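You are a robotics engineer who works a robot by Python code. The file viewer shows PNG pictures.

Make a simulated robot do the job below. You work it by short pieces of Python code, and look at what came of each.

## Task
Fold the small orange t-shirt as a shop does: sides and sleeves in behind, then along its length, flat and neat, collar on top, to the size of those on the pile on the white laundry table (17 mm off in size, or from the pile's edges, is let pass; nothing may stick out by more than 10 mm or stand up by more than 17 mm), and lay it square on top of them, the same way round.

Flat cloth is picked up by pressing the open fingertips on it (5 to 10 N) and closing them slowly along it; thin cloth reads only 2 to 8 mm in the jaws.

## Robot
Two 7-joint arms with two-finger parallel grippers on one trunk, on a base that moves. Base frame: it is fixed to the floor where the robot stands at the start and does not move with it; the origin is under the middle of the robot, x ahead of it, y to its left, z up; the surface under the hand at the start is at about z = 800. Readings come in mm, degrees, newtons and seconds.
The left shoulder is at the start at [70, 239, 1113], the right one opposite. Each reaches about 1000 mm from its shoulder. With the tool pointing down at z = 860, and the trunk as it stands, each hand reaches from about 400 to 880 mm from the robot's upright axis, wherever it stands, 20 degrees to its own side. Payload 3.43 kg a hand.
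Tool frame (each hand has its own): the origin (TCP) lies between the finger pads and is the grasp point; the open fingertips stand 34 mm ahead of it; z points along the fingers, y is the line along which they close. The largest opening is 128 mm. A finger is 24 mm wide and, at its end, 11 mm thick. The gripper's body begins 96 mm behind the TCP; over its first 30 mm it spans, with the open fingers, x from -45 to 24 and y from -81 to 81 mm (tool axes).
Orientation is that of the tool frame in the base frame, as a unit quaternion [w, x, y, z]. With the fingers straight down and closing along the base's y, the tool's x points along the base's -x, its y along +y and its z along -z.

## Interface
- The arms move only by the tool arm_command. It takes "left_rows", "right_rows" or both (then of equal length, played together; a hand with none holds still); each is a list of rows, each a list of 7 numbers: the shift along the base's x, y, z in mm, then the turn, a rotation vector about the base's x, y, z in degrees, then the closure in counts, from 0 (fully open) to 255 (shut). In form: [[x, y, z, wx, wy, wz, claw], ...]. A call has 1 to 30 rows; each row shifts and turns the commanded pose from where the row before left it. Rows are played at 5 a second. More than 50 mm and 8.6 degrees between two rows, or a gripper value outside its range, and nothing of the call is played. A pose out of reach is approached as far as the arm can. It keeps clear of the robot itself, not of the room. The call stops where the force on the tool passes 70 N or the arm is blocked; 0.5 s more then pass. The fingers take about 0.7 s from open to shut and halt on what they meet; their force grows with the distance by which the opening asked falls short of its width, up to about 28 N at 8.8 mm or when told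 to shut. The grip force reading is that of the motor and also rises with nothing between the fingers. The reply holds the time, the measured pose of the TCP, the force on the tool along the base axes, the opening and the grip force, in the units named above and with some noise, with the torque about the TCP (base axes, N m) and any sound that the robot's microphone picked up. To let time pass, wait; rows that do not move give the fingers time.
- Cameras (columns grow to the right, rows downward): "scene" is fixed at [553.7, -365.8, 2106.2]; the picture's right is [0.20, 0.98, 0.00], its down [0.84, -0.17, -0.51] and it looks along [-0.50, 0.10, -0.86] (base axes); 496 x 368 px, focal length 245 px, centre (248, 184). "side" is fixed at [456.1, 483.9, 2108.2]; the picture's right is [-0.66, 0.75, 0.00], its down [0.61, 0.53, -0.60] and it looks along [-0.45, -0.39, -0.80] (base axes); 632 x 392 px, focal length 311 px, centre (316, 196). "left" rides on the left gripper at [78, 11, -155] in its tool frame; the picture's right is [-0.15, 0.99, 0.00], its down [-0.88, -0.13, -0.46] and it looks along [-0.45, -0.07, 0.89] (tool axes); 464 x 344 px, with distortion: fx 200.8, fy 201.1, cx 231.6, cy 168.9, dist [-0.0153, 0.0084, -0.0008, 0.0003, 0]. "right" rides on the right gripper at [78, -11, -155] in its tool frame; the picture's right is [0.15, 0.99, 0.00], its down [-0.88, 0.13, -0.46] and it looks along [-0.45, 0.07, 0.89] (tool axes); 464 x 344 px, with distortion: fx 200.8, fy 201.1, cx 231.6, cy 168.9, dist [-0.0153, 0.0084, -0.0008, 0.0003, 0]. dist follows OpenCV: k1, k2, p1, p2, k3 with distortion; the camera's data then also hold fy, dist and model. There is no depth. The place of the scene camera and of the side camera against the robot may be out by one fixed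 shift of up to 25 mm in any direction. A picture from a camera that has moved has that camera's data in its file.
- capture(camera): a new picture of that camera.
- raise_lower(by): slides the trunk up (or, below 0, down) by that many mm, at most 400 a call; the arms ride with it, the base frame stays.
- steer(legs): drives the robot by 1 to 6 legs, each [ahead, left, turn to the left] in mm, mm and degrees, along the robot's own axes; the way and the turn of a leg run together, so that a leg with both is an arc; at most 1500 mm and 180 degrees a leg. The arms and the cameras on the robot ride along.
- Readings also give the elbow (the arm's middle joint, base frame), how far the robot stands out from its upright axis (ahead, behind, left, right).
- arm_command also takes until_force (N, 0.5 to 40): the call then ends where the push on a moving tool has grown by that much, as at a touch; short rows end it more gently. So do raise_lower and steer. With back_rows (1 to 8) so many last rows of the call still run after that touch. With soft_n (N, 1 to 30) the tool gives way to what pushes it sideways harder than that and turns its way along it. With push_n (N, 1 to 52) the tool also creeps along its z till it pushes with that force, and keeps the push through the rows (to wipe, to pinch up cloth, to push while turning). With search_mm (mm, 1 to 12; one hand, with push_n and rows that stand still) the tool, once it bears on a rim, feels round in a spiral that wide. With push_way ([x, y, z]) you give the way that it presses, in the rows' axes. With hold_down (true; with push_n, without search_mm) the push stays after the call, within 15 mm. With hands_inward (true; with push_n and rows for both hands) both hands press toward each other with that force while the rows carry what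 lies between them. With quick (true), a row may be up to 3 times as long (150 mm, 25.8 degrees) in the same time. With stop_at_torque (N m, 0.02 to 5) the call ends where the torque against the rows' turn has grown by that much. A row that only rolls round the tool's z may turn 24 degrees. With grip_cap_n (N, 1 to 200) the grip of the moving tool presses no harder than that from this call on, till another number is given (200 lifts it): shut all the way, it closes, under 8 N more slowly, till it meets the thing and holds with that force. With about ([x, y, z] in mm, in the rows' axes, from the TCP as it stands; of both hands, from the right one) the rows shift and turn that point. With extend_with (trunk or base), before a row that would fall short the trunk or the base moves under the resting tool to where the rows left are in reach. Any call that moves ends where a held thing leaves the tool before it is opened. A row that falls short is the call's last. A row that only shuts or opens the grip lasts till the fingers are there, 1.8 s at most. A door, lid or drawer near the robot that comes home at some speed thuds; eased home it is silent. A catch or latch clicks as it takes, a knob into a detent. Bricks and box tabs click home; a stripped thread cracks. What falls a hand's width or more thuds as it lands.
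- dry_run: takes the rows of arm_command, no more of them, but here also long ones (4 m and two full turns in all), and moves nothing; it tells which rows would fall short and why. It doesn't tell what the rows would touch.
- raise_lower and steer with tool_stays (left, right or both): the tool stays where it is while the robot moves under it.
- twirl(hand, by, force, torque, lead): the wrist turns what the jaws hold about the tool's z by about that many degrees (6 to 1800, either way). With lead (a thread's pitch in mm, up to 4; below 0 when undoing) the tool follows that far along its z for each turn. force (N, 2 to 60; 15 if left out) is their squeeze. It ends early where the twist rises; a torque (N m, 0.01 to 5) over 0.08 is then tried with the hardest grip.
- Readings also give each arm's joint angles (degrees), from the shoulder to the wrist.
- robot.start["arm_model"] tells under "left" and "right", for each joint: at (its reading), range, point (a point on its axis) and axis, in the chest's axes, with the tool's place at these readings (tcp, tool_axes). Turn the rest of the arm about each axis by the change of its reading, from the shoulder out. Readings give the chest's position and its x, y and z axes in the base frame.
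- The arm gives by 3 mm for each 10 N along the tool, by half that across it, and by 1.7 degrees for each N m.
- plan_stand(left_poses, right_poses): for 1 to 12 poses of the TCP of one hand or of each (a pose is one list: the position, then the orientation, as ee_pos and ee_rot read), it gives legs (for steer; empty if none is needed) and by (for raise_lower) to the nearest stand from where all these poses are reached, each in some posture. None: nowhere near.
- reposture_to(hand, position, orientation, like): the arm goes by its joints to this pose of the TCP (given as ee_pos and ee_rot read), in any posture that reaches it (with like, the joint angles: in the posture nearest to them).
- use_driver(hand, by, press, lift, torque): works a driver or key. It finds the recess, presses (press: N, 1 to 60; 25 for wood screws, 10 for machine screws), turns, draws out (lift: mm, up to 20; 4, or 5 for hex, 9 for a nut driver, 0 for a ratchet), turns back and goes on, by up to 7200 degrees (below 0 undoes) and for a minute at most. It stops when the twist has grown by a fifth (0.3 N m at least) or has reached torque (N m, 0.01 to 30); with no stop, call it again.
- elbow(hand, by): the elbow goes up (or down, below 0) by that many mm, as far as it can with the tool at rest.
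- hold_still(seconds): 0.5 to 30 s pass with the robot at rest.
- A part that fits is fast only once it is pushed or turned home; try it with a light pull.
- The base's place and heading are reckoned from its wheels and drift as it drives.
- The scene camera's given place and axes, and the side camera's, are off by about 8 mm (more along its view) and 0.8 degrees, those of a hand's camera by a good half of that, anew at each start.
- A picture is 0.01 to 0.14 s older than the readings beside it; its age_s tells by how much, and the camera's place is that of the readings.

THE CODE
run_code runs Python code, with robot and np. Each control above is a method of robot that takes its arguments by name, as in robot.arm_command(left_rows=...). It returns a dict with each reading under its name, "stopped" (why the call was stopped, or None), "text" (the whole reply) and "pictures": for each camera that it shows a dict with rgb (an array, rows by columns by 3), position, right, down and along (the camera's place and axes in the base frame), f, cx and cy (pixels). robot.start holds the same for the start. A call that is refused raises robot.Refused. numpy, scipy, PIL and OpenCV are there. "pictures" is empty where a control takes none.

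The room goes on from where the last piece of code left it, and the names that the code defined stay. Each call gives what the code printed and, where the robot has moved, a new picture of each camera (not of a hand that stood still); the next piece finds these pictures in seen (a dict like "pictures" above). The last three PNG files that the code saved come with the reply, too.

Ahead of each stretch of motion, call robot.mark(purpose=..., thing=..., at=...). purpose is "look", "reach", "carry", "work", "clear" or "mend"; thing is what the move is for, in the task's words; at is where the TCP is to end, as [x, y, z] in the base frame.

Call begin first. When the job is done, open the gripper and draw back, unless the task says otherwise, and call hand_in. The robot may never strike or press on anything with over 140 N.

Request:
begin()

```text
The code runs in /workdir/runs/start0.
t: 0.0
left_ee_pos: [678.4, -75.0, 1092.1]
left_ee_rot: [0.001, 0.0, 1.0, 0.001]
left_wrist_force: [0.0, 0.0, 0.0]
left_moment: [0.0, 0.0, 0.0]
left_grip_width: 128.0
left_grasp_force: 0.0
left_joint angles: [113.4, -2.7, -97.9, 53.7, -66.1, 96.6, -123.9]
left_elbow: [463.0, 187.0, 1278.0]
right_ee_pos: [401.6, -457.9, 1040.2]
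right_ee_rot: [-0.001, 0.0, 1.0, 0.001]
right_wrist_force: [0.0, 0.0, 0.0]
right_moment: [0.0, 0.0, 0.0]
right_grip_width: 128.0
right_grasp_force: 0.0
right_joint angles: [-2.0, 113.2, 13.6, 123.8, -64.7, 86.0, -143.9]
right_elbow: [108.0, -630.0, 1288.0]
trunk travel left (down, up): [-593.0, 347.0]
robot x, y, heading: [3.4, 1.9, 0.1]
stands out: [730.0, 300.0, 300.0, 720.0]
chest position: [3.9, -2.5, 1112.8]
chest axes: [[1.0, 0.0, -0.0035], [0.0, 1.0, 0.0022], [0.0035, -0.0022, 1.0]]
at 0 s; pictures: scene, right, left, side
```

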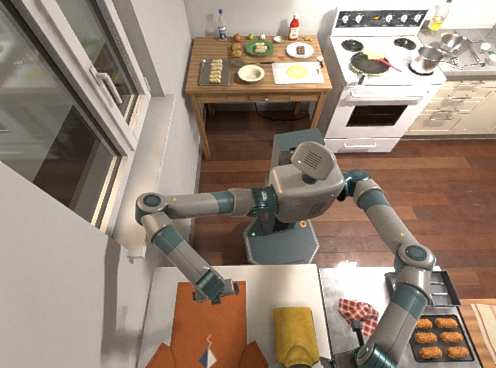

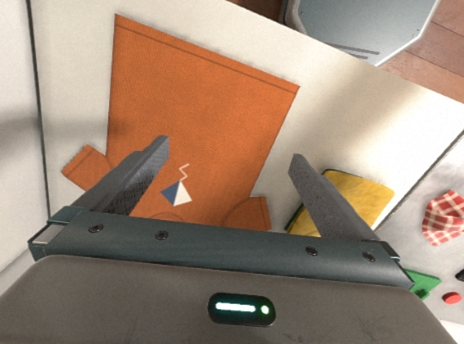

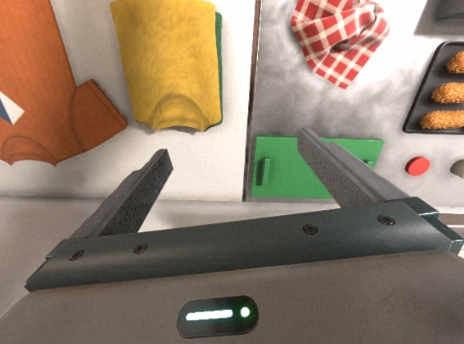

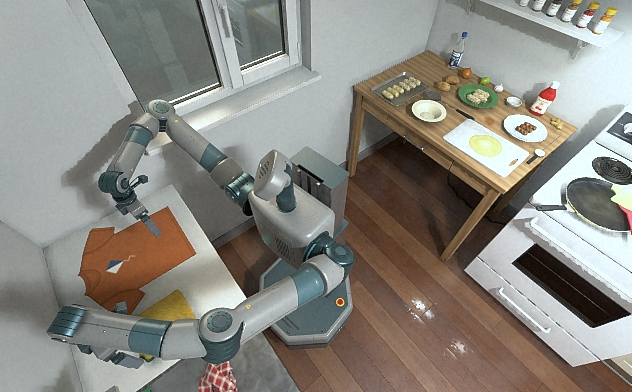

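```python
import numpy as np, cv2
from PIL import Image
from scipy.spatial.transform import Rotation as R
S=robot.start
print(S.keys())
for k,v in S['pictures'].items():
    print(k,{a:(b if a!='rgb' else b.shape) for a,b in v.items()})
print(S['arm_model'])
def proj(c,P):
    P=np.asarray(P,float); d=P-np.array(c['position'])
    x=d@np.array(c['right']); y=d@np.array(c['down']); z=d@np.array(c['along'])
    x=x/z; y=y/z
    if c.get('dist') is not None:
        k1,k2,p1,p2,k3=c['dist']; r2=x*x+y*y
        f=1+k1*r2+k2*r2**2+k3*r2**3
        x,y=x*f+2*p1*x*y+p2*(r2+2*x*x), y*f+p1*(r2+2*y*y)+2*p2*x*y
    return np.stack([c['f']*x+c['cx'],c.get('fy',c['f'])*y+c['cy']],-1),z
def ray(c,uv):
    uv=np.asarray(uv,float).reshape(-1,2)
    K=np.array([[c['f'],0,c['cx']],[0,c.get('fy',c['f']),c['cy']],[0,0,1.]])
    n=cv2.undistortPoints(uv.reshape(-1,1,2),K,np.array(c.get('dist') or [0,0,0,0,0],float)).reshape(-1,2)
    d=n[:,:1]*np.array(c['right'])+n[:,1:]*np.array(c['down'])+np.array(c['along'])
    return d/np.linalg.norm(d,axis=1,keepdims=True)
def back(c,uv,z=800):
    d=ray(c,uv); p=np.array(c['position'])
    return p+d*((z-p[2])/d[:,2:3])
def ortho(c,z=800,xr=(250,900),yr=(-750,50),s=1.3,grid=True):
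    # picture: up = +x, left = +y
    xs=np.arange(xr[1],xr[0],-1/s); ys=np.arange(yr[1],yr[0],-1/s)
    Y,X=np.meshgrid(ys,xs)
    uv,zz=proj(c,np.stack([X,Y,np.full_like(X,z)],-1))
    uv[zz<=1]=-10
    im=cv2.remap(np.ascontiguousarray(c['rgb']),uv[...,0].astype(np.float32),uv[...,1].astype(np.float32),cv2.INTER_CUBIC)
    if grid:
        ov=im.copy()
        for x in range(int(np.ceil(xr[0]/50)*50),xr[1],50):
            r=int(round((xr[1]-x)*s)); cv2.line(ov,(0,r),(im.shape[1],r),(0,255,255),1); cv2.putText(im,str(x),(2,r-2),0,0.4,(0,0,255),1); cv2.putText(ov,str(x),(2,r-2),0,0.4,(0,0,255),1)
        for y in range(int(np.ceil(yr[0]/50)*50),yr[1],50):
            q=int(round((yr[1]-y)*s)); cv2.line(ov,(q,0),(q,im.shape[0]),(0,255,255),1); cv2.putText(im,str(y),(q+2,12),0,0.4,(0,0,255),1); cv2.putText(ov,str(y),(q+2,12),0,0.4,(0,0,255),1)
        im=cv2.addWeighted(im,0.7,ov,0.3,0)
    return im
def save(im,n): Image.fromarray(im).save(n)
P0=S['pictures']
save(ortho(P0['right']),'o_right.png'); save(ortho(P0['left']),'o_left.png'); save(np.vstack([ortho(P0['scene'],s=1),ortho(P0['side'],s=1)]),'o_fixed.png')
```

```text
dict_keys(['stopped', 'text', 't', 'left_ee_pos', 'left_ee_rot', 'left_wrist_force', 'left_moment', 'left_grip_width', 'left_grasp_force', 'left_joint angles', 'left_elbow', 'right_ee_pos', 'right_ee_rot', 'right_wrist_force', 'right_moment', 'right_grip_width', 'right_grasp_force', 'right_joint angles', 'right_elbow', 'trunk travel left (down, up)', 'robot x, y, heading', 'stands out', 'chest position', 'chest axes', 'pictures', 'arm_model'])
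scene {'position': array([ 553.7, -365.8, 2106.2]), 'right': array([0.1976, 0.9803, 0.    ]), 'down': array([ 0.8433, -0.17  , -0.5099]), 'along': array([-0.4998,  0.1008, -0.8603]), 'f': 245.0, 'cx': 248.0, 'cy': 184.0, 'age_s': 0.04, 'rgb': (368, 496, 3)}
right {'position': array([ 323.6, -471. , 1196.2]), 'right': array([-1.467e-01,  9.891e-01, -6.000e-04]), 'down': array([0.881 , 0.1309, 0.4546]), 'along': array([ 0.4499,  0.0661, -0.8907]), 'f': 200.8, 'cx': 231.6, 'cy': 168.9, 'fy': 201.1, 'dist': array([-0.0153,  0.0084, -0.0008,  0.0003,  0.    ]), 'model': 'radial', 'age_s': 0.049, 'rgb': (344, 464, 3)}
left {'position': array([ 600.3,  -63.2, 1248.2]), 'right': array([1.468e-01, 9.892e-01, 5.000e-04]), 'down': array([ 0.88  , -0.1309,  0.4567]), 'along': array([ 0.4517, -0.0667, -0.8897]), 'f': 200.8, 'cx': 231.6, 'cy': 168.9, 'fy': 201.1, 'dist': array([-0.0153,  0.0084, -0.0008,  0.0003,  0.    ]), 'model': 'radial', 'age_s': 0.022, 'rgb': (344, 464, 3)}
side {'position': array([ 456.1,  483.9, 2108.2]), 'right': array([-0.6564,  0.7544,  0.    ]), 'down': array([ 0.6062,  0.5274, -0.5952]), 'along': array([-0.4491, -0.3907, -0.8036]), 'f': 310.8, 'cx': 316.0, 'cy': 196.0, 'age_s': 0.042, 'rgb': (392, 632, 3)}
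{'left': {'at': [113.36, -2.69, -97.94, 53.66, -66.14, 96.59, -123.9], 'range': [[-66.0, 170.0], [-23.0, 147.0], [-147.0, 147.0], [2.0, 144.0], [-164.0, 164.0], [-115.0, 115.0], [-172.0, 172.0]], 'point': [[66.1, 165.7, 0.2], [66.1, 241.9, 0.1], [183.7, 236.0, 51.4], [458.7, 189.9, 166.5], [542.1, 119.0, 192.9], [668.7, -69.7, 220.7], [669.1, -69.8, 165.7]], 'axis': [[0.0, -1.0, 0.0022], [-0.3997, 0.002, 0.9166], [-0.9156, 0.046, -0.3994], [0.4018, 0.1361, -0.9055], [-0.5529, 0.8244, -0.1215], [0.8301, 0.5575, 0.0055], [-0.0083, 0.0025, 1.0]], 'slides': [False, False, False, False, False, False, False], 'tcp': [670.6, -70.2, -15.3], 'tool_axes': [[-1.0, 0.0003, -0.0083], [0.0004, 1.0, -0.0025], [0.0083, -0.0025, -1.0]]}, 'right': {'at': [-2.03, 113.2, 13.62, 123.79, -64.71, 86.03, -143.89], 'range': [[-66.0, 170.0], [-23.0, 147.0], [-147.0, 147.0], [2.0, 144.0], [-164.0, 164.0], [-115.0, 115.0], [-172.0, 172.0]], 'point': [[66.1, -160.8, 1.0], [66.1, -237.0, 1.1], [67.7, -355.0, 52.0], [103.4, -627.3, 176.7], [208.3, -587.2, 183.7], [392.8, -452.6, 168.5], [393.1, -452.8, 113.5]], 'axis': [[0.0, -1.0, 0.0022], [-0.9995, 0.0001, 0.032], [0.0126, -0.9182, 0.3958], [-0.2068, 0.3849, 0.8995], [0.806, 0.5881, -0.0664], [-0.5897, 0.8076, -0.0063], [0.006, -0.0033, -1.0]], 'slides': [False, False, False, False, False, False, False], 'tcp': [394.2, -453.4, -67.5], 'tool_axes': [[-1.0, -0.0005, -0.006], [-0.0005, 1.0, -0.0033], [0.006, -0.0033, -1.0]]}}
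at 0 s; pictures: o_right.png, o_left.png, o_fixed.png
```

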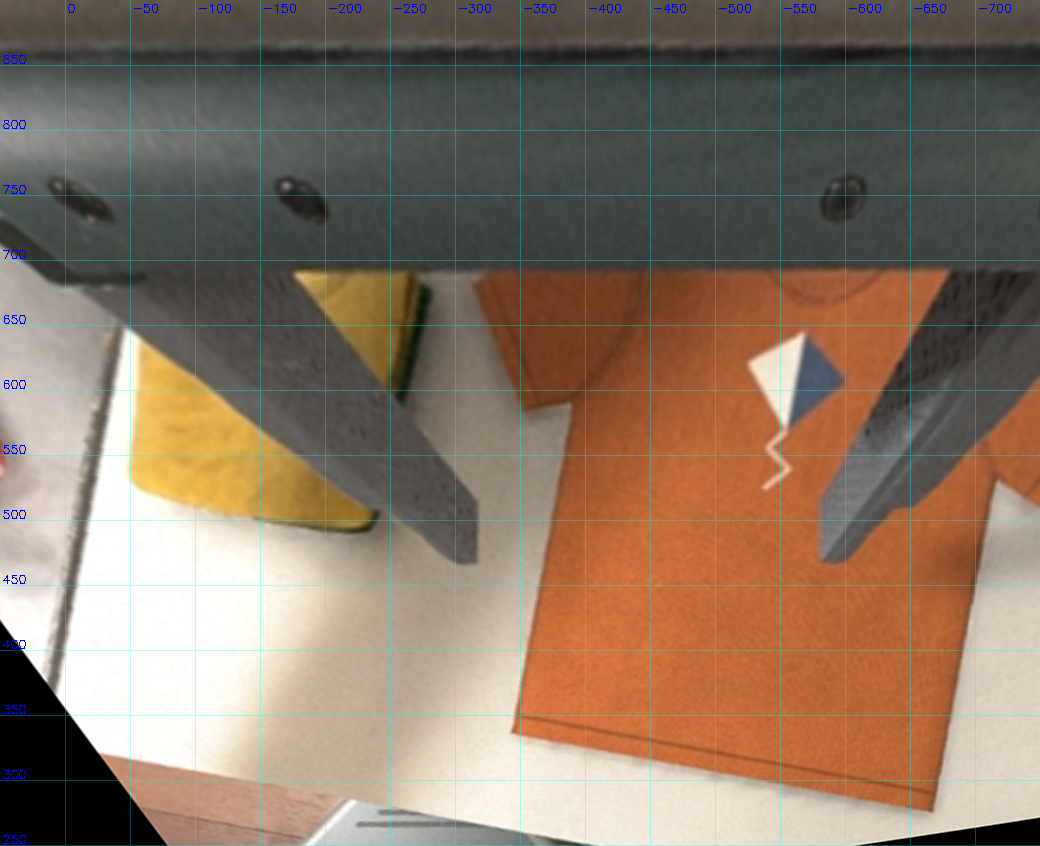

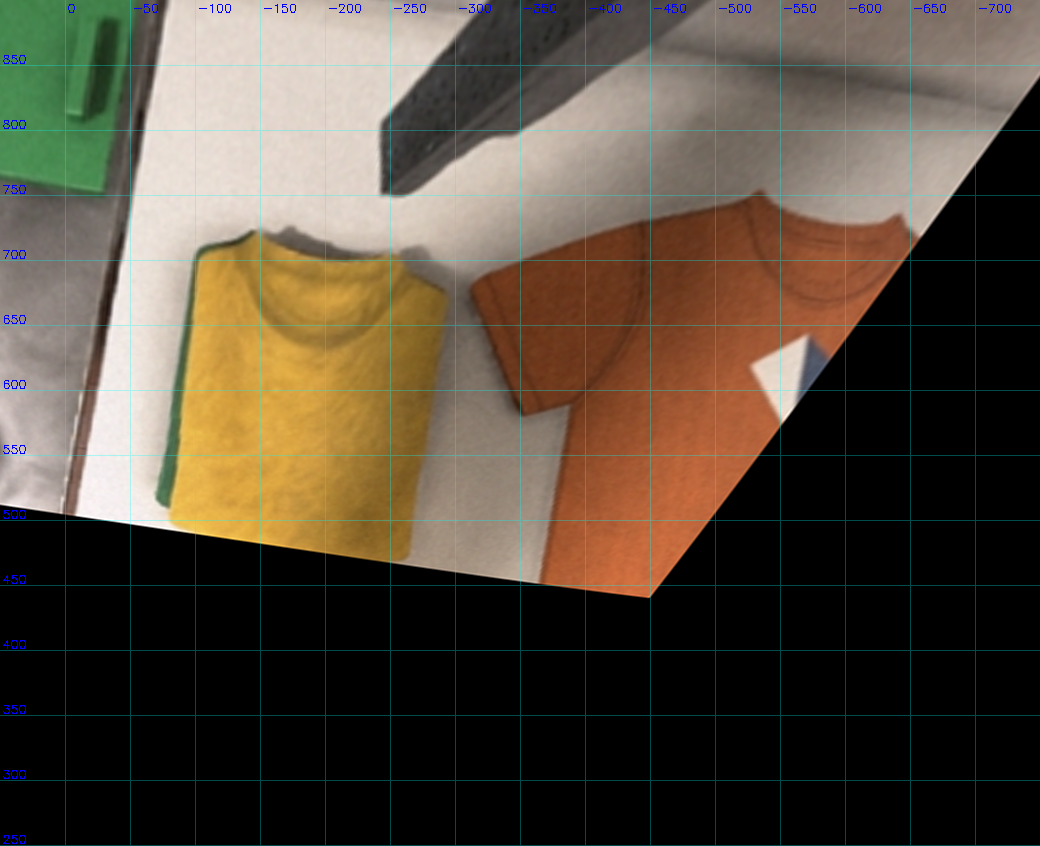

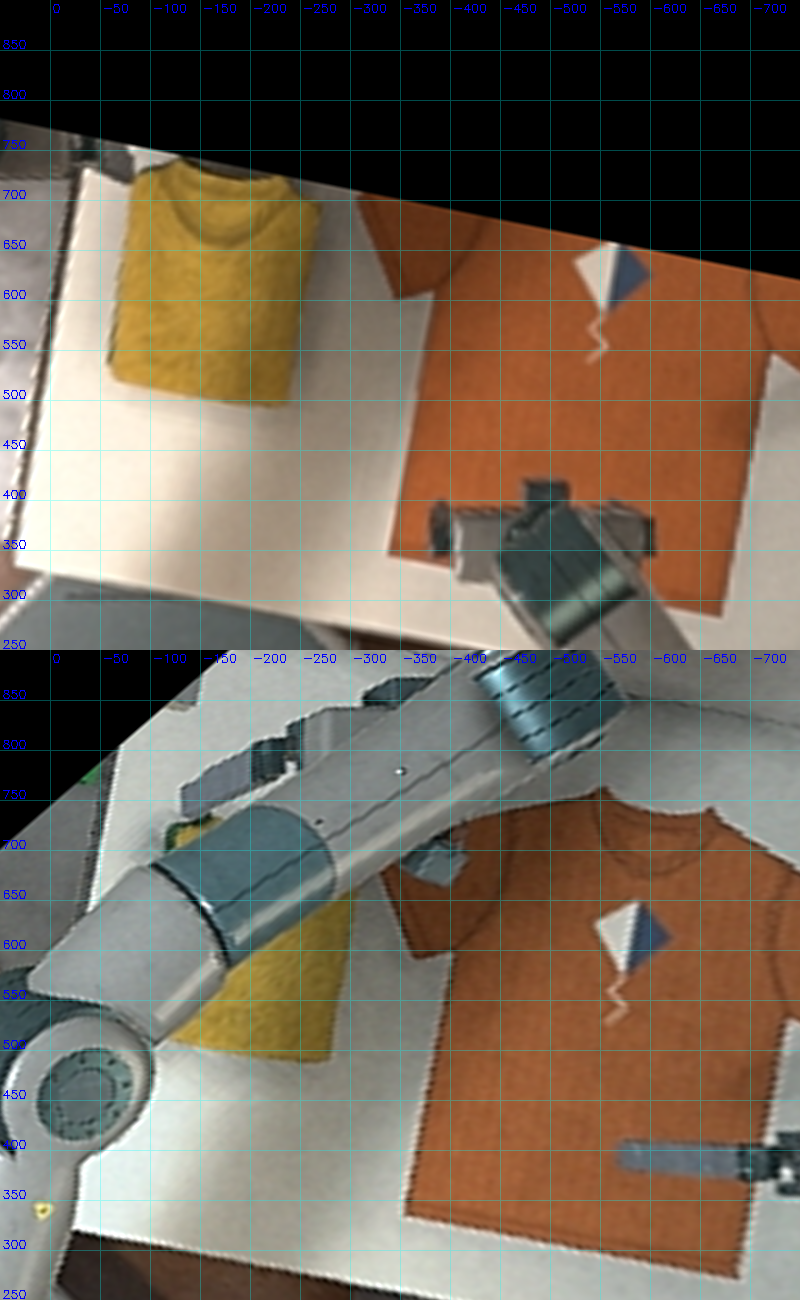

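```python
def up(im,f=3,box=None):
    if box: im=im[box[1]:box[3],box[0]:box[2]]
    return cv2.resize(np.ascontiguousarray(im),None,fx=f,fy=f,interpolation=cv2.INTER_CUBIC)
save(up(P0['right']['rgb'],3),'a.png'); save(up(P0['left']['rgb'],3),'b.png'); save(up(P0['side']['rgb'],4,(0,90,330,392)),'c.png')
```

```text
at 0 s; pictures: a.png, b.png, c.png
```

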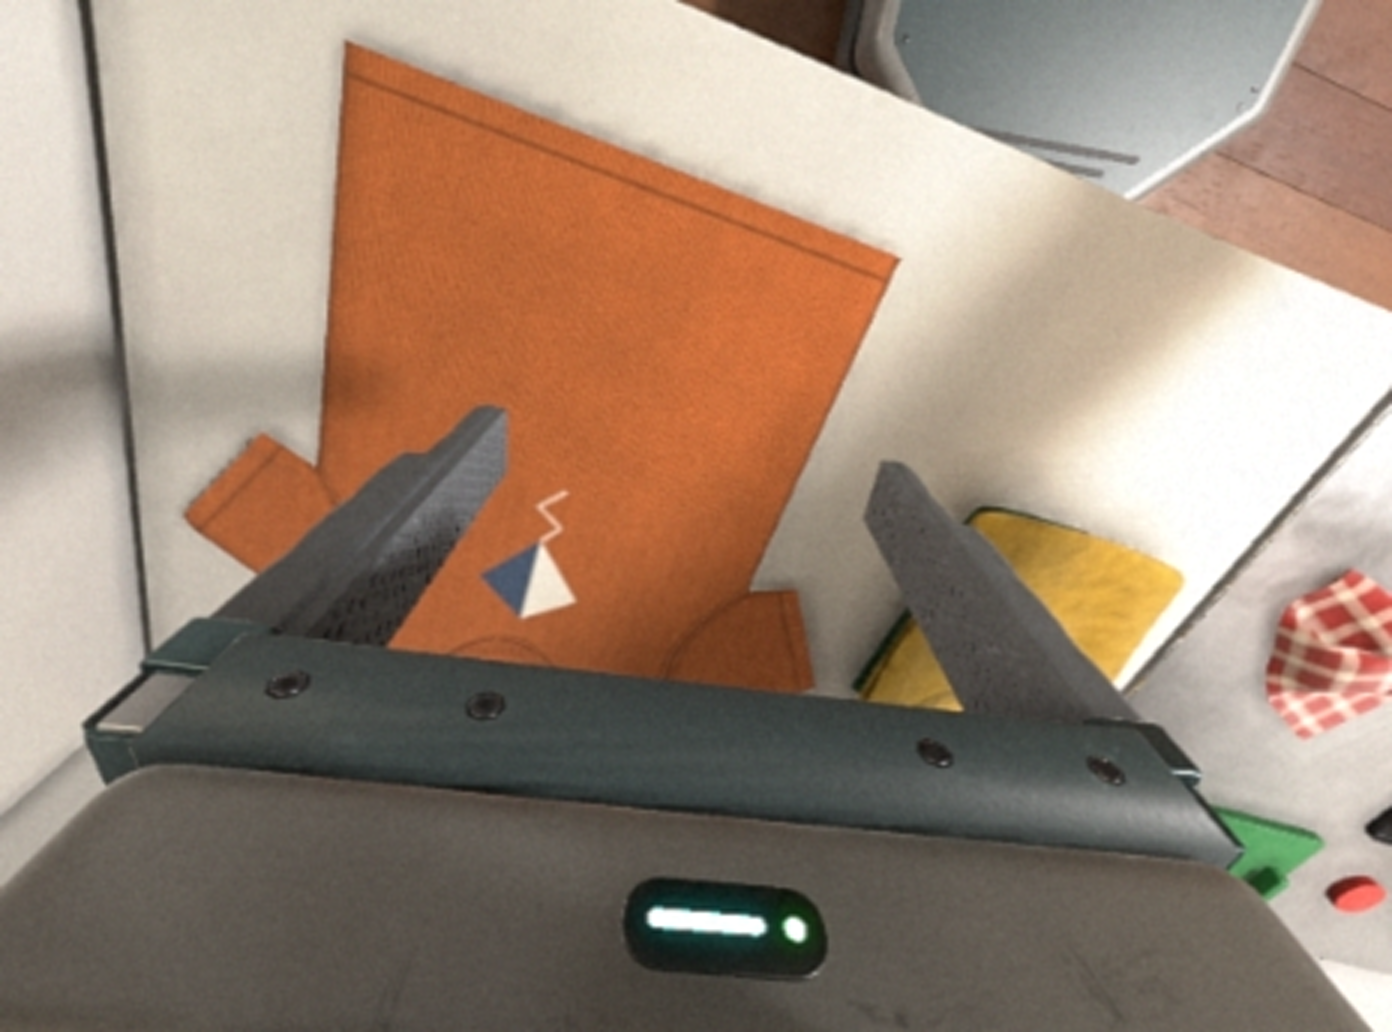

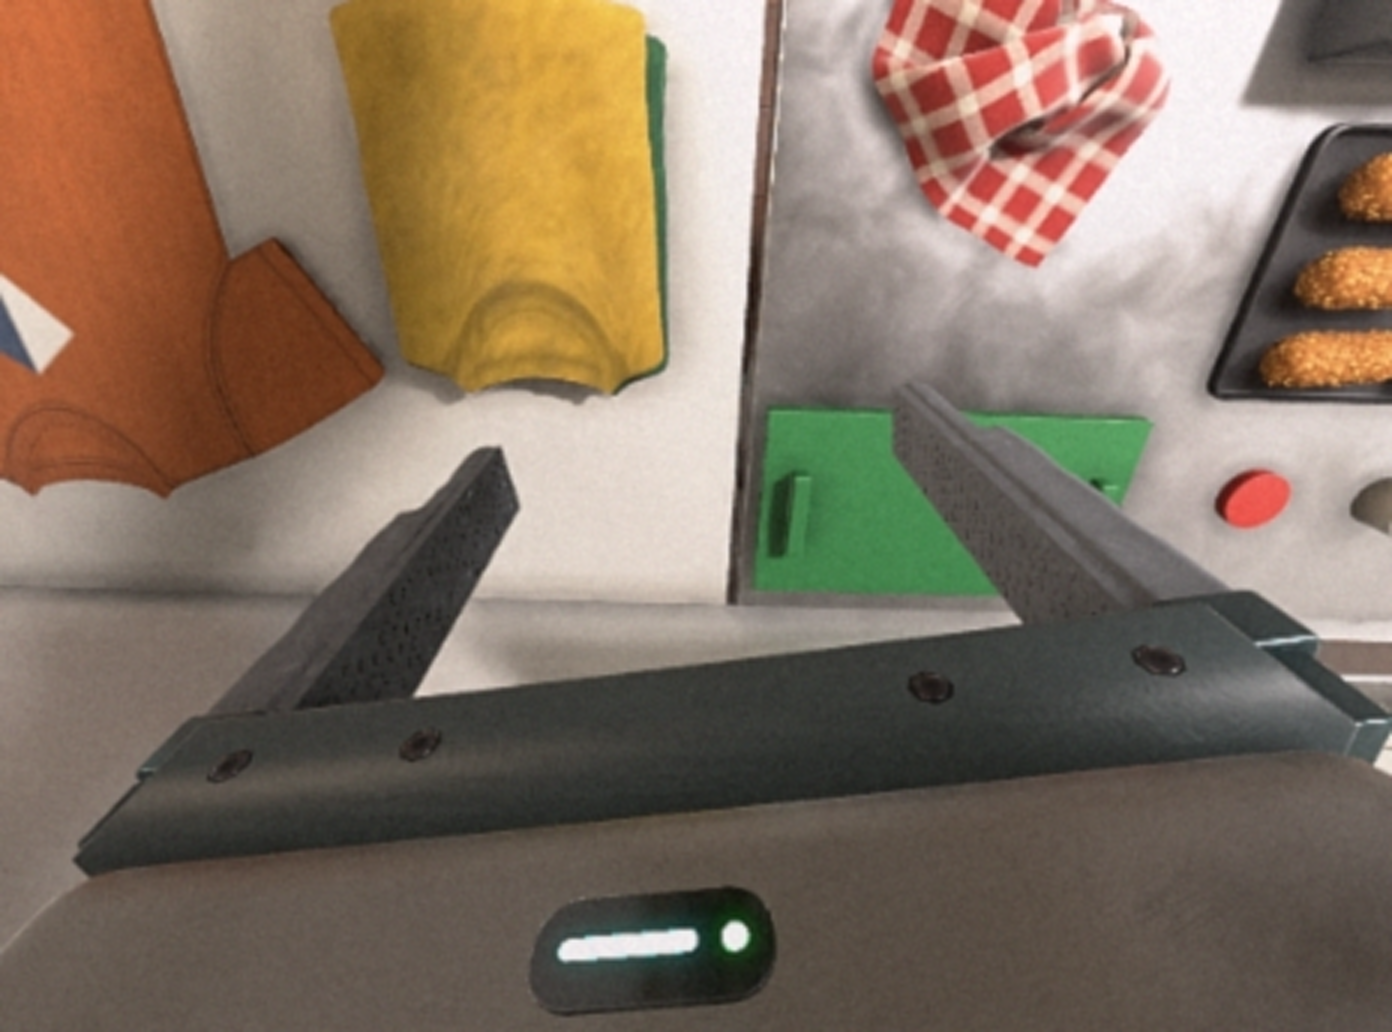

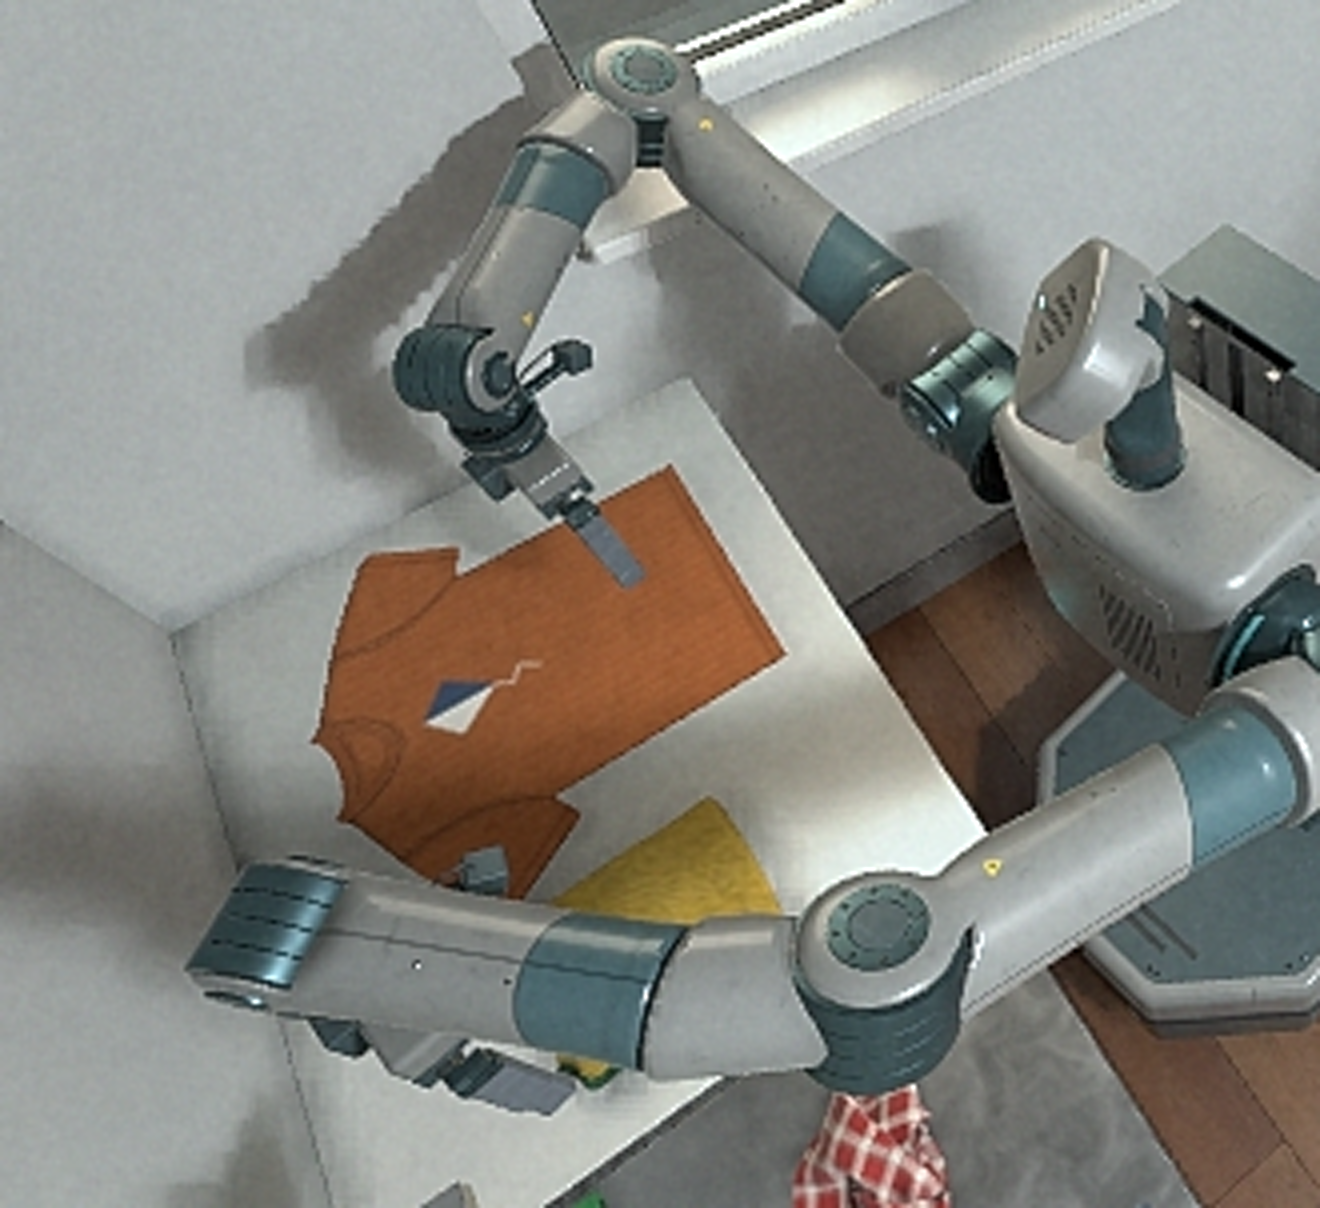

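```python
import os
print(os.cpu_count())
def ray(c,uv):
    uv=np.asarray(uv,float).reshape(-1,2)
    K=np.array([[c['f'],0,c['cx']],[0,c.get('fy',c['f']),c['cy']],[0,0,1.]])
    D=np.array(c['dist'],float) if c.get('dist') is not None else np.zeros(5)
    n=cv2.undistortPoints(uv.reshape(-1,1,2),K,D).reshape(-1,2)
    d=n[:,:1]*np.array(c['right'])+n[:,1:]*np.array(c['down'])+np.array(c['along'])
    return d/np.linalg.norm(d,axis=1,keepdims=True)
def tri(obs):
    A=np.zeros((3,3));b=np.zeros(3);L=[]
    for c,uv in obs:
        d=ray(c,uv)[0];p=np.array(c['position']);M=np.eye(3)-np.outer(d,d);A+=M;b+=M@p;L.append((M,p))
    X=np.linalg.solve(A,b);return X.round(1),[round(float(np.linalg.norm(M@(X-p))),1) for M,p in L]
np.set_printoptions(suppress=True,precision=1,linewidth=160)
f3=lambda p:(np.array(p)+.5)/3-.5
r,l,sd,sc=P0['right'],P0['left'],P0['side'],P0['scene']
print('armpit L',tri([(r,f3((750,592))),(l,f3((229,260)))]))
print('sleeve low L',tri([(r,f3((797,590))),(l,f3((274,238)))]))
print('kite L',tri([(r,f3((577,601))),(l,f3((75,334)))]))
print('kite top',tri([(r,f3((522,619))),(l,f3((39,374)))]))
print('pile near-left',tri([(r,f3((1187,577))),(l,f3((642,12)))]))
print('pile near-right',tri([(r,f3((972,515))),(l,f3((329,12)))]))
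for n,p in dict(hemR=(346,41),hemL=(901,259),pitR=(318,467),slowR=(262,433),stopR=(185,515),pitL=(750,592),slowL=(797,590),wall1=(85,0),wall2=(148,650),edge1=(680,0),edge2=(1390,310)).items(): print(n,back(r,f3(p),802))
for n,p in dict(stopL=(384,374),colL=(167,498),colR=(35,495),back1=(0,588),back2=(730,603),left1=(765,0),left2=(728,600)).items(): print(n,back(l,f3(p),802))
f4=lambda p:(np.array(p)+.5)/4-.5+np.array([0,90])
for n,p in dict(tFR=(688,378),tBR=(172,635),hemR=(671,464),hemL=(787,654),colR=(311,740),colL=(338,821),stopR=(367,554),slowR=(458,548)).items(): print('side',n,back(sd,f4(p),802))
save(up(P0['scene']['rgb'],4,(60,60,400,368)),'a.png'); save(up(P0['side']['rgb'],3,(60,0,480,330)),'b.png')
```

```text
2
armpit L (array([ 589.9, -388.1,  802.1]), [0.5, 0.5])
sleeve low L (array([ 582. , -351.4,  802. ]), [1.2, 1.2])
kite L (array([ 619.8, -523.6,  802. ]), [0.4, 0.4])
kite top (array([ 642.8, -566.4,  803.7]), [0.3, 0.3])
pile near-left (array([508.7, -80.7, 832. ]), [3.5, 3.5])
pile near-right (array([ 483.1, -252.3,  829.4]), [4.1, 4.1])
hemR [[ 276.3 -665.5  802. ]]
hemL [[ 336.7 -343.2  802. ]]
pitR [[ 530.3 -713.4  802. ]]
slowR [[ 509.7 -748.7  802. ]]
stopR [[ 585.  -817.4  802. ]]
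pitL [[ 590.4 -388.3  802. ]]
slowL [[ 583.1 -352.   802. ]]
wall1 [[ 279.7 -795.7  802. ]]
wall2 [[ 724.2 -879.2  802. ]]
edge1 [[ 233.6 -492.9  802. ]]
edge2 [[320.4 -29.  802. ]]
stopL [[ 681.2 -311.5  802. ]]
colL [[ 753.5 -530.5  802. ]]
colR [[ 735.1 -637.1  802. ]]
back1 [[ 815.6 -727.9  802. ]]
back2 [[927.3 -80.2 802. ]]
left1 [[504.   -7.9 802. ]]
left2 [[923.8 -81.6 802. ]]
side tFR [[ 176.2 -789.6  802. ]]
side tBR [[ 789.1 -911.1  802. ]]
side hemR [[ 271.1 -684.2  802. ]]
side hemL [[ 334.4 -351.8  802. ]]
side colR [[ 741.1 -661.2  802. ]]
side colL [[ 763.2 -549.7  802. ]]
side stopR [[ 588.9 -846.9  802. ]]
side slowR [[ 512.1 -771.5  802. ]]
at 0 s; pictures: a.png, b.png
```

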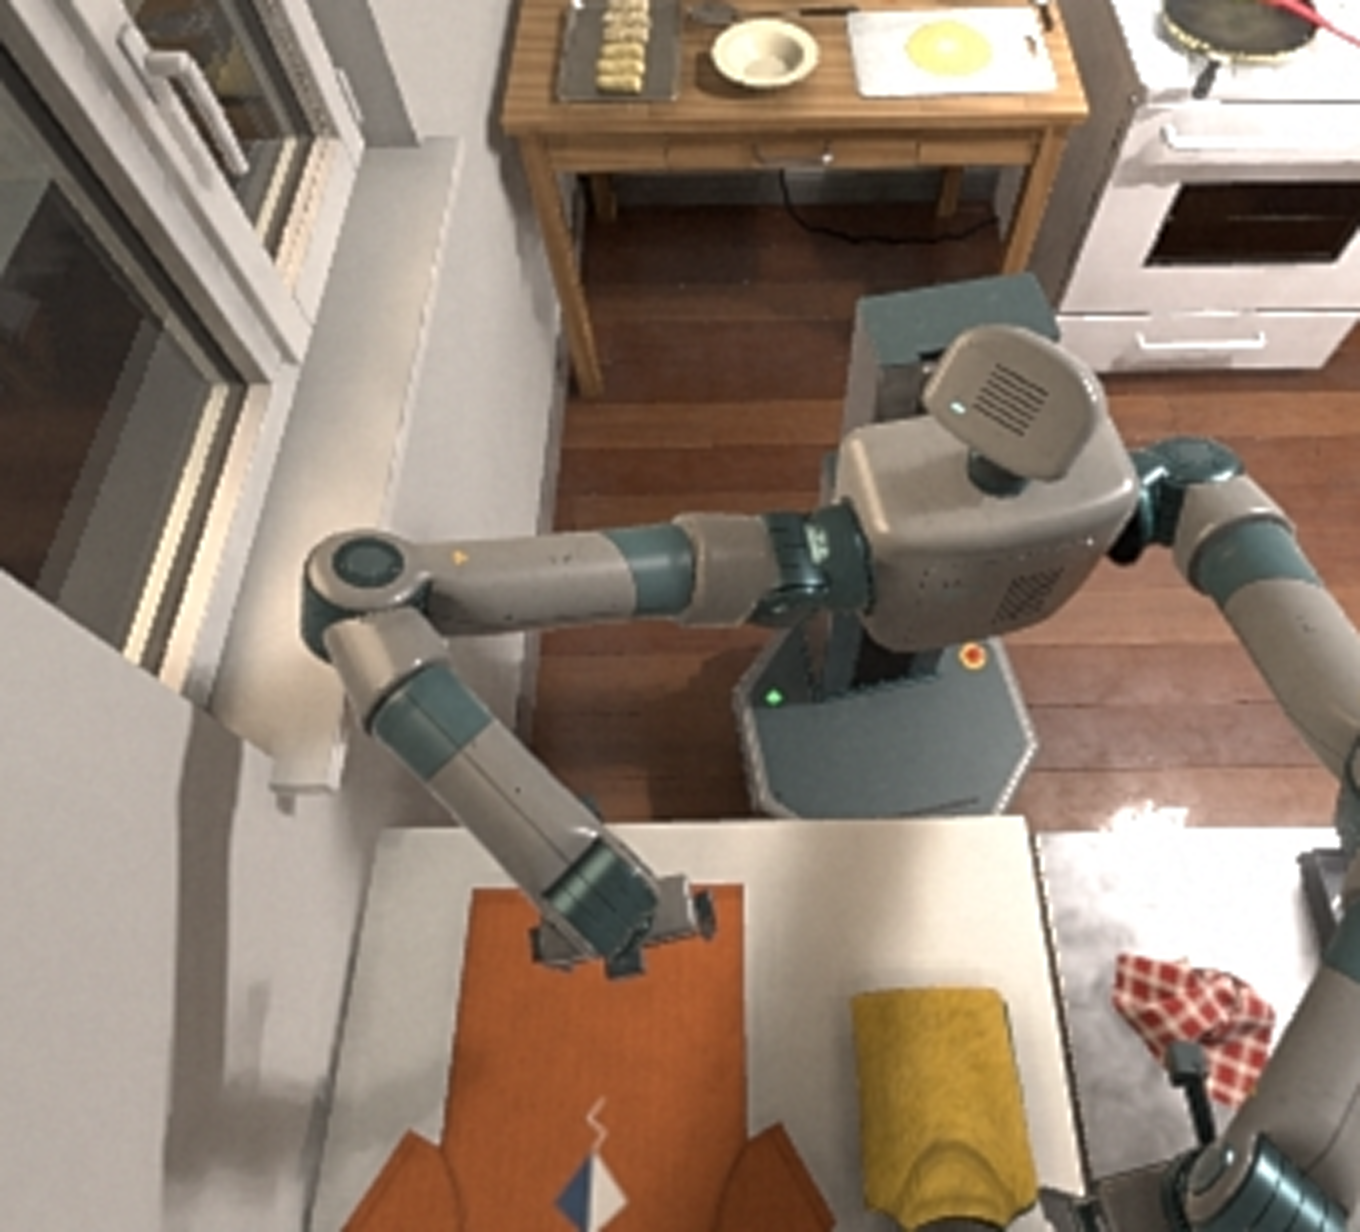

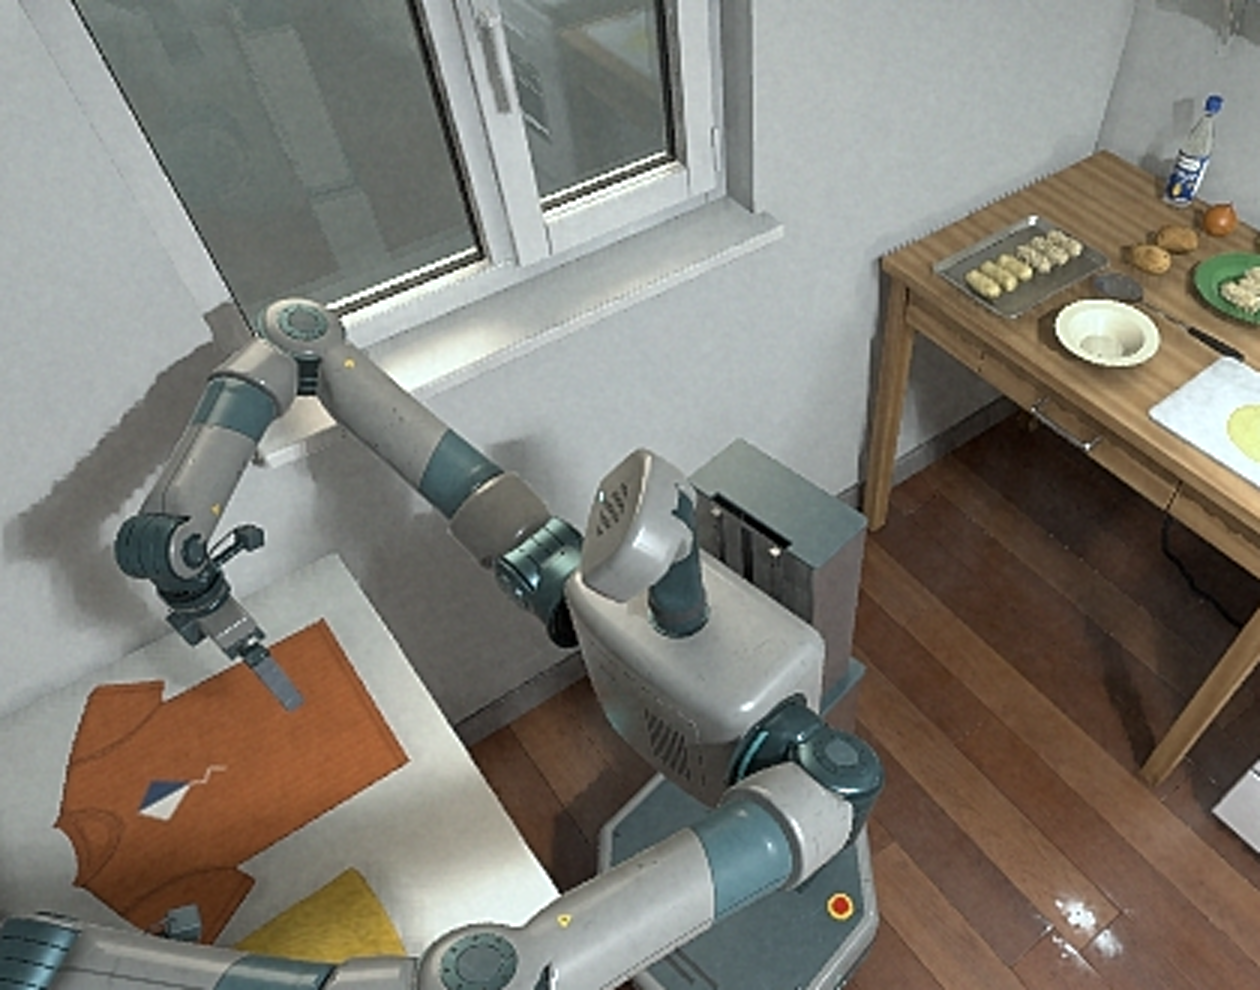

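```python
TH=np.radians(-10.6)
RT=R.from_rotvec([0,0,TH]).as_matrix()   # table->base
def T2B(p): return np.asarray(p,float)@RT.T
def B2T(p): return np.asarray(p,float)@RT
def orthoT(c,z=802,ur=(300,940),vr=(-760,120),s=1.3,grid=True,step=50):
    us=ur[1]-np.arange(int((ur[1]-ur[0])*s))/s; vs=vr[1]-np.arange(int((vr[1]-vr[0])*s))/s
    V,U=np.meshgrid(vs,us)
    uv,zz=proj(c,T2B(np.stack([U,V,np.full_like(U,z)],-1)))
    uv[zz<=1]=-10
    im=cv2.remap(np.ascontiguousarray(c['rgb']),uv[...,0].astype(np.float32),uv[...,1].astype(np.float32),cv2.INTER_CUBIC)
    if grid:
        ov=im.copy()
        for x in range(int(np.ceil(ur[0]/step)*step),ur[1],step):
            r_=int(round((ur[1]-x)*s)); cv2.line(ov,(0,r_),(im.shape[1],r_),(0,255,255),1)
            for I in (im,ov): cv2.putText(I,str(x),(2,r_-2),0,0.4,(0,0,255),1)
        for y in range(int(np.ceil(vr[0]/step)*step),vr[1],step):
            q=int(round((vr[1]-y)*s)); cv2.line(ov,(q,0),(q,im.shape[0]),(0,255,255),1)
            for I in (im,ov): cv2.putText(I,str(y),(q+2,12),0,0.4,(0,0,255),1)
        im=cv2.addWeighted(im,0.7,ov,0.3,0)
    return im
d=robot.dry_run(right_rows=[[0,100,0,0,0,0,0],[100,0,-100,0,0,0,0]])
print(d)
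print(robot.plan_stand(left_poses=[list(T2B([800,-352,836]))+[0,0,1,0]],right_poses=[list(T2B([415,-352,836]))+[0,0,1,0]]))
save(np.hstack([orthoT(P0[k],z=830,ur=(470,790),vr=(-200,60),s=2.2,step=20) for k in ('left','right')]),'a.png')
save(np.hstack([orthoT(P0[k],z=830,ur=(470,790),vr=(-200,60),s=2.2,step=20) for k in ('scene','side')]),'b.png')
save(orthoT(P0['left'],ur=(560,900),vr=(-560,-150),s=2.5,step=20),'c.png')
import shutil; print(shutil.which('gcc'),shutil.which('cc'))
```

```text
{'stopped': None, 'text': 'every row is in reach', 'every row is in reach': '', 'pictures': {}}
{'stopped': None, 'text': 'legs: [[75.0, -375.0, 0.0], [0.0, 0.0, -15.0]]\nby: 0.0', 'legs': [[75.0, -375.0, 0.0], [0.0, 0.0, -15.0]], 'by': 0.0, 'pictures': {}}
None None
at 0 s; pictures: scene, side, a.png, b.png, c.png
```

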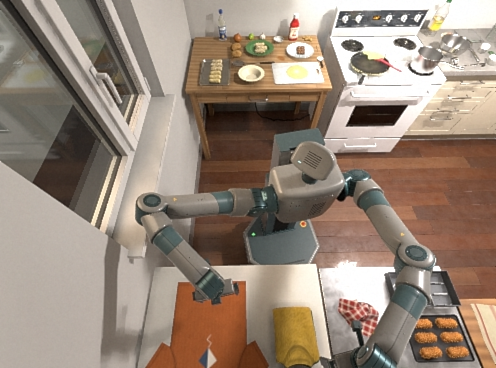

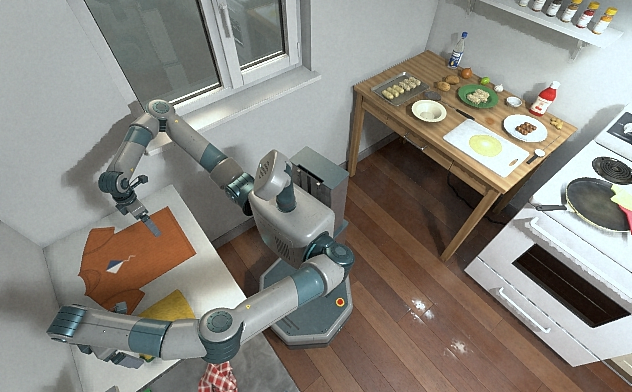

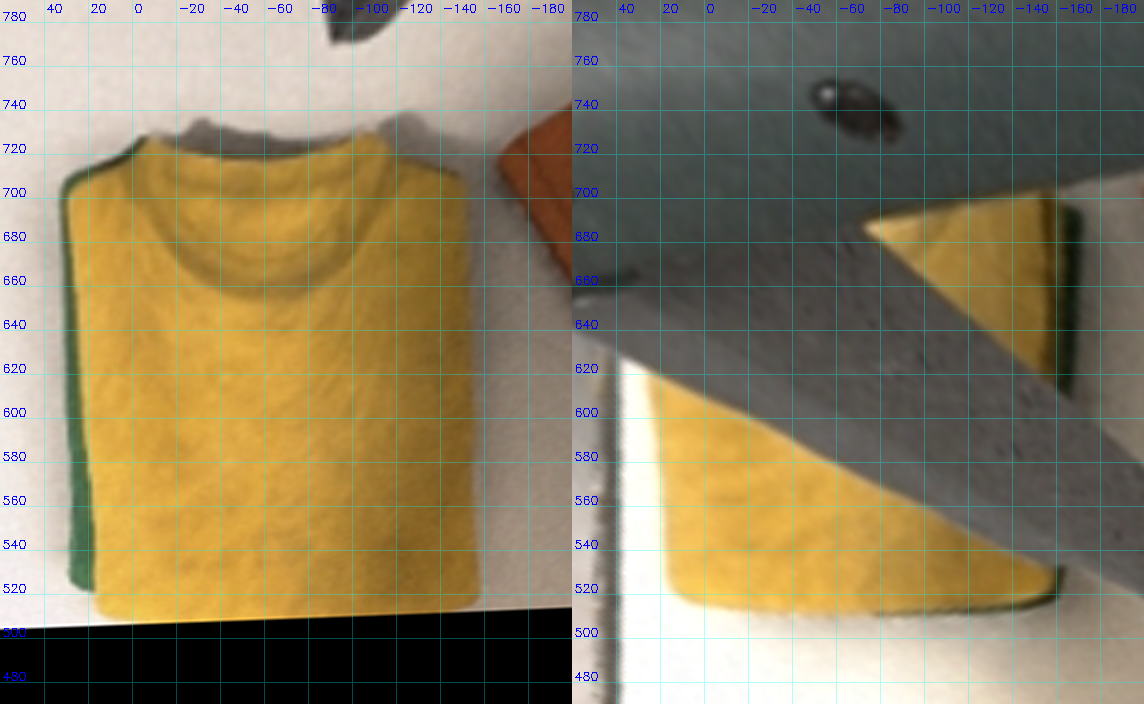

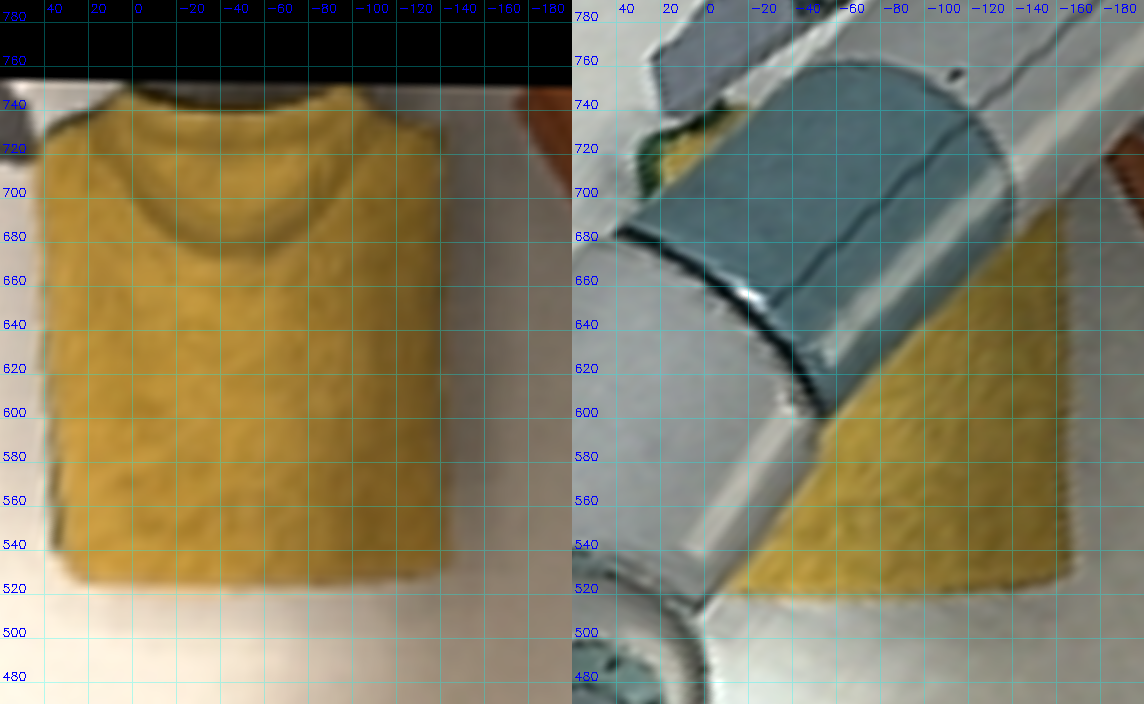

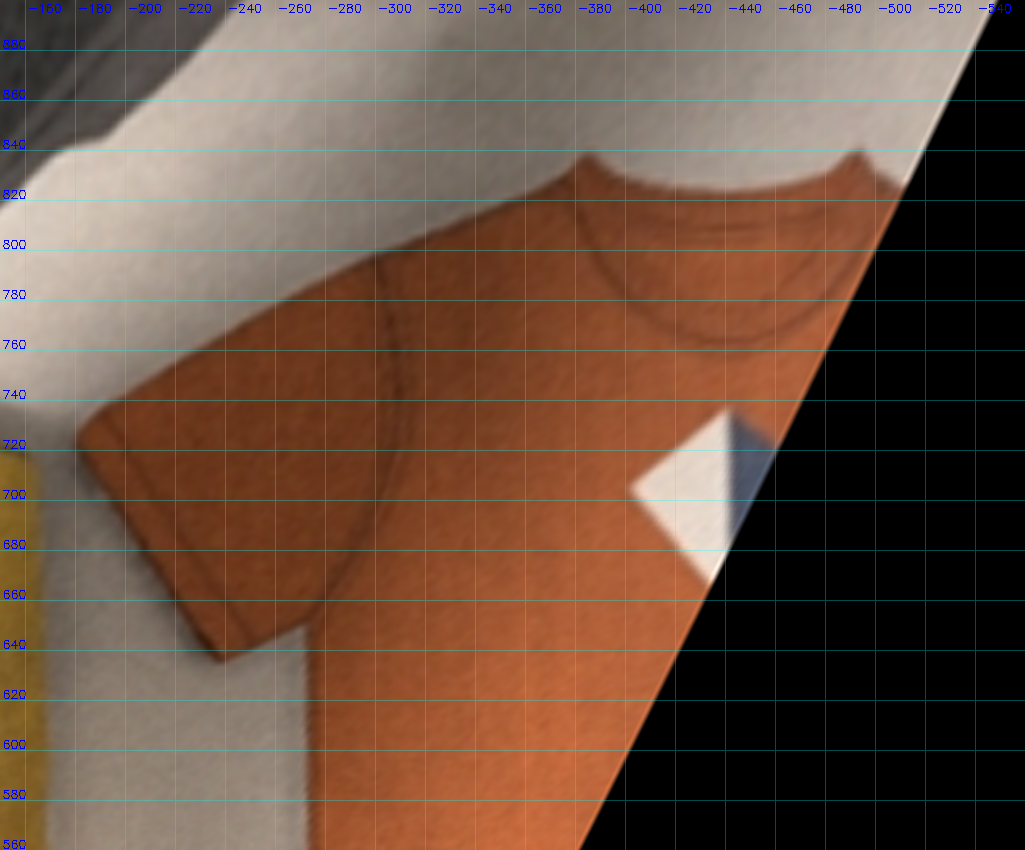

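```python
from scipy.optimize import least_squares
AM=S['arm_model']
def rotm(ax,a):
    ax=np.asarray(ax,float); ax=ax/np.linalg.norm(ax); K=np.array([[0,-ax[2],ax[1]],[ax[2],0,-ax[0]],[-ax[1],ax[0],0]])
    return np.eye(3)+np.sin(a)*K+(1-np.cos(a))*K@K
def fk(h,q):
    m=AM[h]; Rm=np.eye(3); t=np.zeros(3); pts=[]; axs=[]
    for i in range(7):
        p=np.array(m['point'][i]); pts.append(Rm@p+t); axs.append(Rm@np.array(m['axis'][i]))
        Ri=rotm(m['axis'][i],np.radians(q[i]-m['at'][i]))
        t=t+Rm@(p-Ri@p); Rm=Rm@Ri
    return Rm@np.array(m['tcp'])+t, Rm@np.array(m['tool_axes']).T, np.array(pts), np.array(axs)
def jac(h,q):
    p,Rm,pts,axs=fk(h,q)
    return p,Rm,pts,np.vstack([np.cross(axs,p-pts).T/300,axs.T])
def ik(h,p,Rd,q0,it=60,null=0.0):
    q=np.array(q0,float); rg=np.array(AM[h]['range']); 
    for k in range(it):
        pp,Rm,pts,J=jac(h,q)
        e=np.r_[(p-pp)/300,R.from_matrix(Rd@Rm.T).as_rotvec()]
        if np.linalg.norm(e)<2e-4 and (null==0): break
        W=np.ones(7)
        for _ in range(3):
            Jw=J*W; dq=W*(Jw.T@np.linalg.solve(Jw@Jw.T+1e-3*np.eye(6),e))
            if null:
                g=-(q-rg.mean(1))/((rg[:,1]-rg[:,0])/2); g=g**3
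                dq+=null*(np.eye(7)-np.linalg.pinv(J)@J)@g*(k<it-8)
            dq=np.degrees(dq); dq*=min(1,12/max(abs(dq).max(),1e-9))
            bad=((q+dq<rg[:,0])|(q+dq>rg[:,1]))&(W>0)
            if not bad.any(): break
            W[bad]=0
        q=np.clip(q+dq,rg[:,0],rg[:,1])
    pp,Rm,pts,J=jac(h,q)
    return q,np.linalg.norm(p-pp),np.degrees(np.linalg.norm(R.from_matrix(Rd@Rm.T).as_rotvec())),pts
RD=np.diag([-1.,1,-1])
def Rz(a): return rotm([0,0,1],np.radians(a))
def Rx(a): return rotm([1,0,0],np.radians(a))
def Ry(a): return rotm([0,1,0],np.radians(a))
def solveT(h,stand,pT,RTd,q0,null=0):
    U0,V0,hd,zc=stand; Rb=Rz(hd); o=np.array([U0,V0,zc])
    q,ep,er,pts=ik(h,Rb.T@(np.array(pT,float)-o),Rb.T@RTd,q0,null=null)
    return q,ep,er,pts@Rb.T+o
for h in ('left','right'):
    print(h, fk(h,AM[h]['at'])[0])
    for q in ([0,0,0,0,0,0,0],):
        p,Rm,pts,axs=fk(h,q); print(pts,p); print(np.round(Rm,2).tolist())
# base outline from scene picture (4x crop at 60,60)
fs=lambda p:(np.array(p)+.5)/4-.5+60
for z in (150,250): print(z,[back(sc,fs(p),z)[0,:2].round() for p in [(737,697),(757,812),(1000,812),(1033,745),(1003,643)]])
print('base corners',tri([(sc,fs((1033,745))),(sd,f4((1160,1015)))]))
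f3s=lambda p:(np.array(p)+.5)/3-.5+np.array([60,0])
print('sill front corner',B2T(tri([(sc,fs((333,790))),(sd,f3s((268,456)))])[0]), 'sill back corner',B2T(tri([(sc,fs((460,138))),(sd,f3s((782,226)))])[0]))
```

```text
left [670.6 -70.2 -15.3]
[[  66.1  165.7    0.2]
 [  66.2  241.9    0. ]
 [  66.6  241.6 -128.4]
 [ 100.3  241.  -428.2]
 [  68.   240.8 -536.1]
 [  68.8  240.3 -765. ]
 [  69.1  240.2 -820. ]] [   69.7   239.9 -1001. ]
[[-1.0, 0.0, 0.0], [0.0, 1.0, -0.0], [-0.0, -0.0, -1.0]]
right [ 394.2 -453.4  -67.5]
[[  66.1 -160.8    1. ]
 [  66.1 -237.     1.1]
 [  66.5 -237.3 -127.4]
 [ 100.2 -238.  -427.1]
 [  67.9 -238.3 -534.9]
 [  68.7 -238.7 -763.8]
 [  68.9 -238.9 -818.8]] [  69.5 -239.3 -999.8]
[[-1.0, -0.0, 0.0], [-0.0, 1.0, -0.0], [-0.0, -0.0, -1.0]]
150 [array([-119., -265.]), array([ 117., -271.]), array([211., 194.]), array([ 98., 302.]), array([-124.,  314.])]
250 [array([ -84., -270.]), array([ 140., -276.]), array([228., 165.]), array([121., 267.]), array([-89., 279.])]
base corners (array([248.7, 175.3, 553.4]), [57.3, 57.3])
sill front corner [ 342.1 -686.7 1095.9] sill back corner [-668.3 -701.7 1076.2]
at 0 s; pictures: none, as the robot has not moved
```

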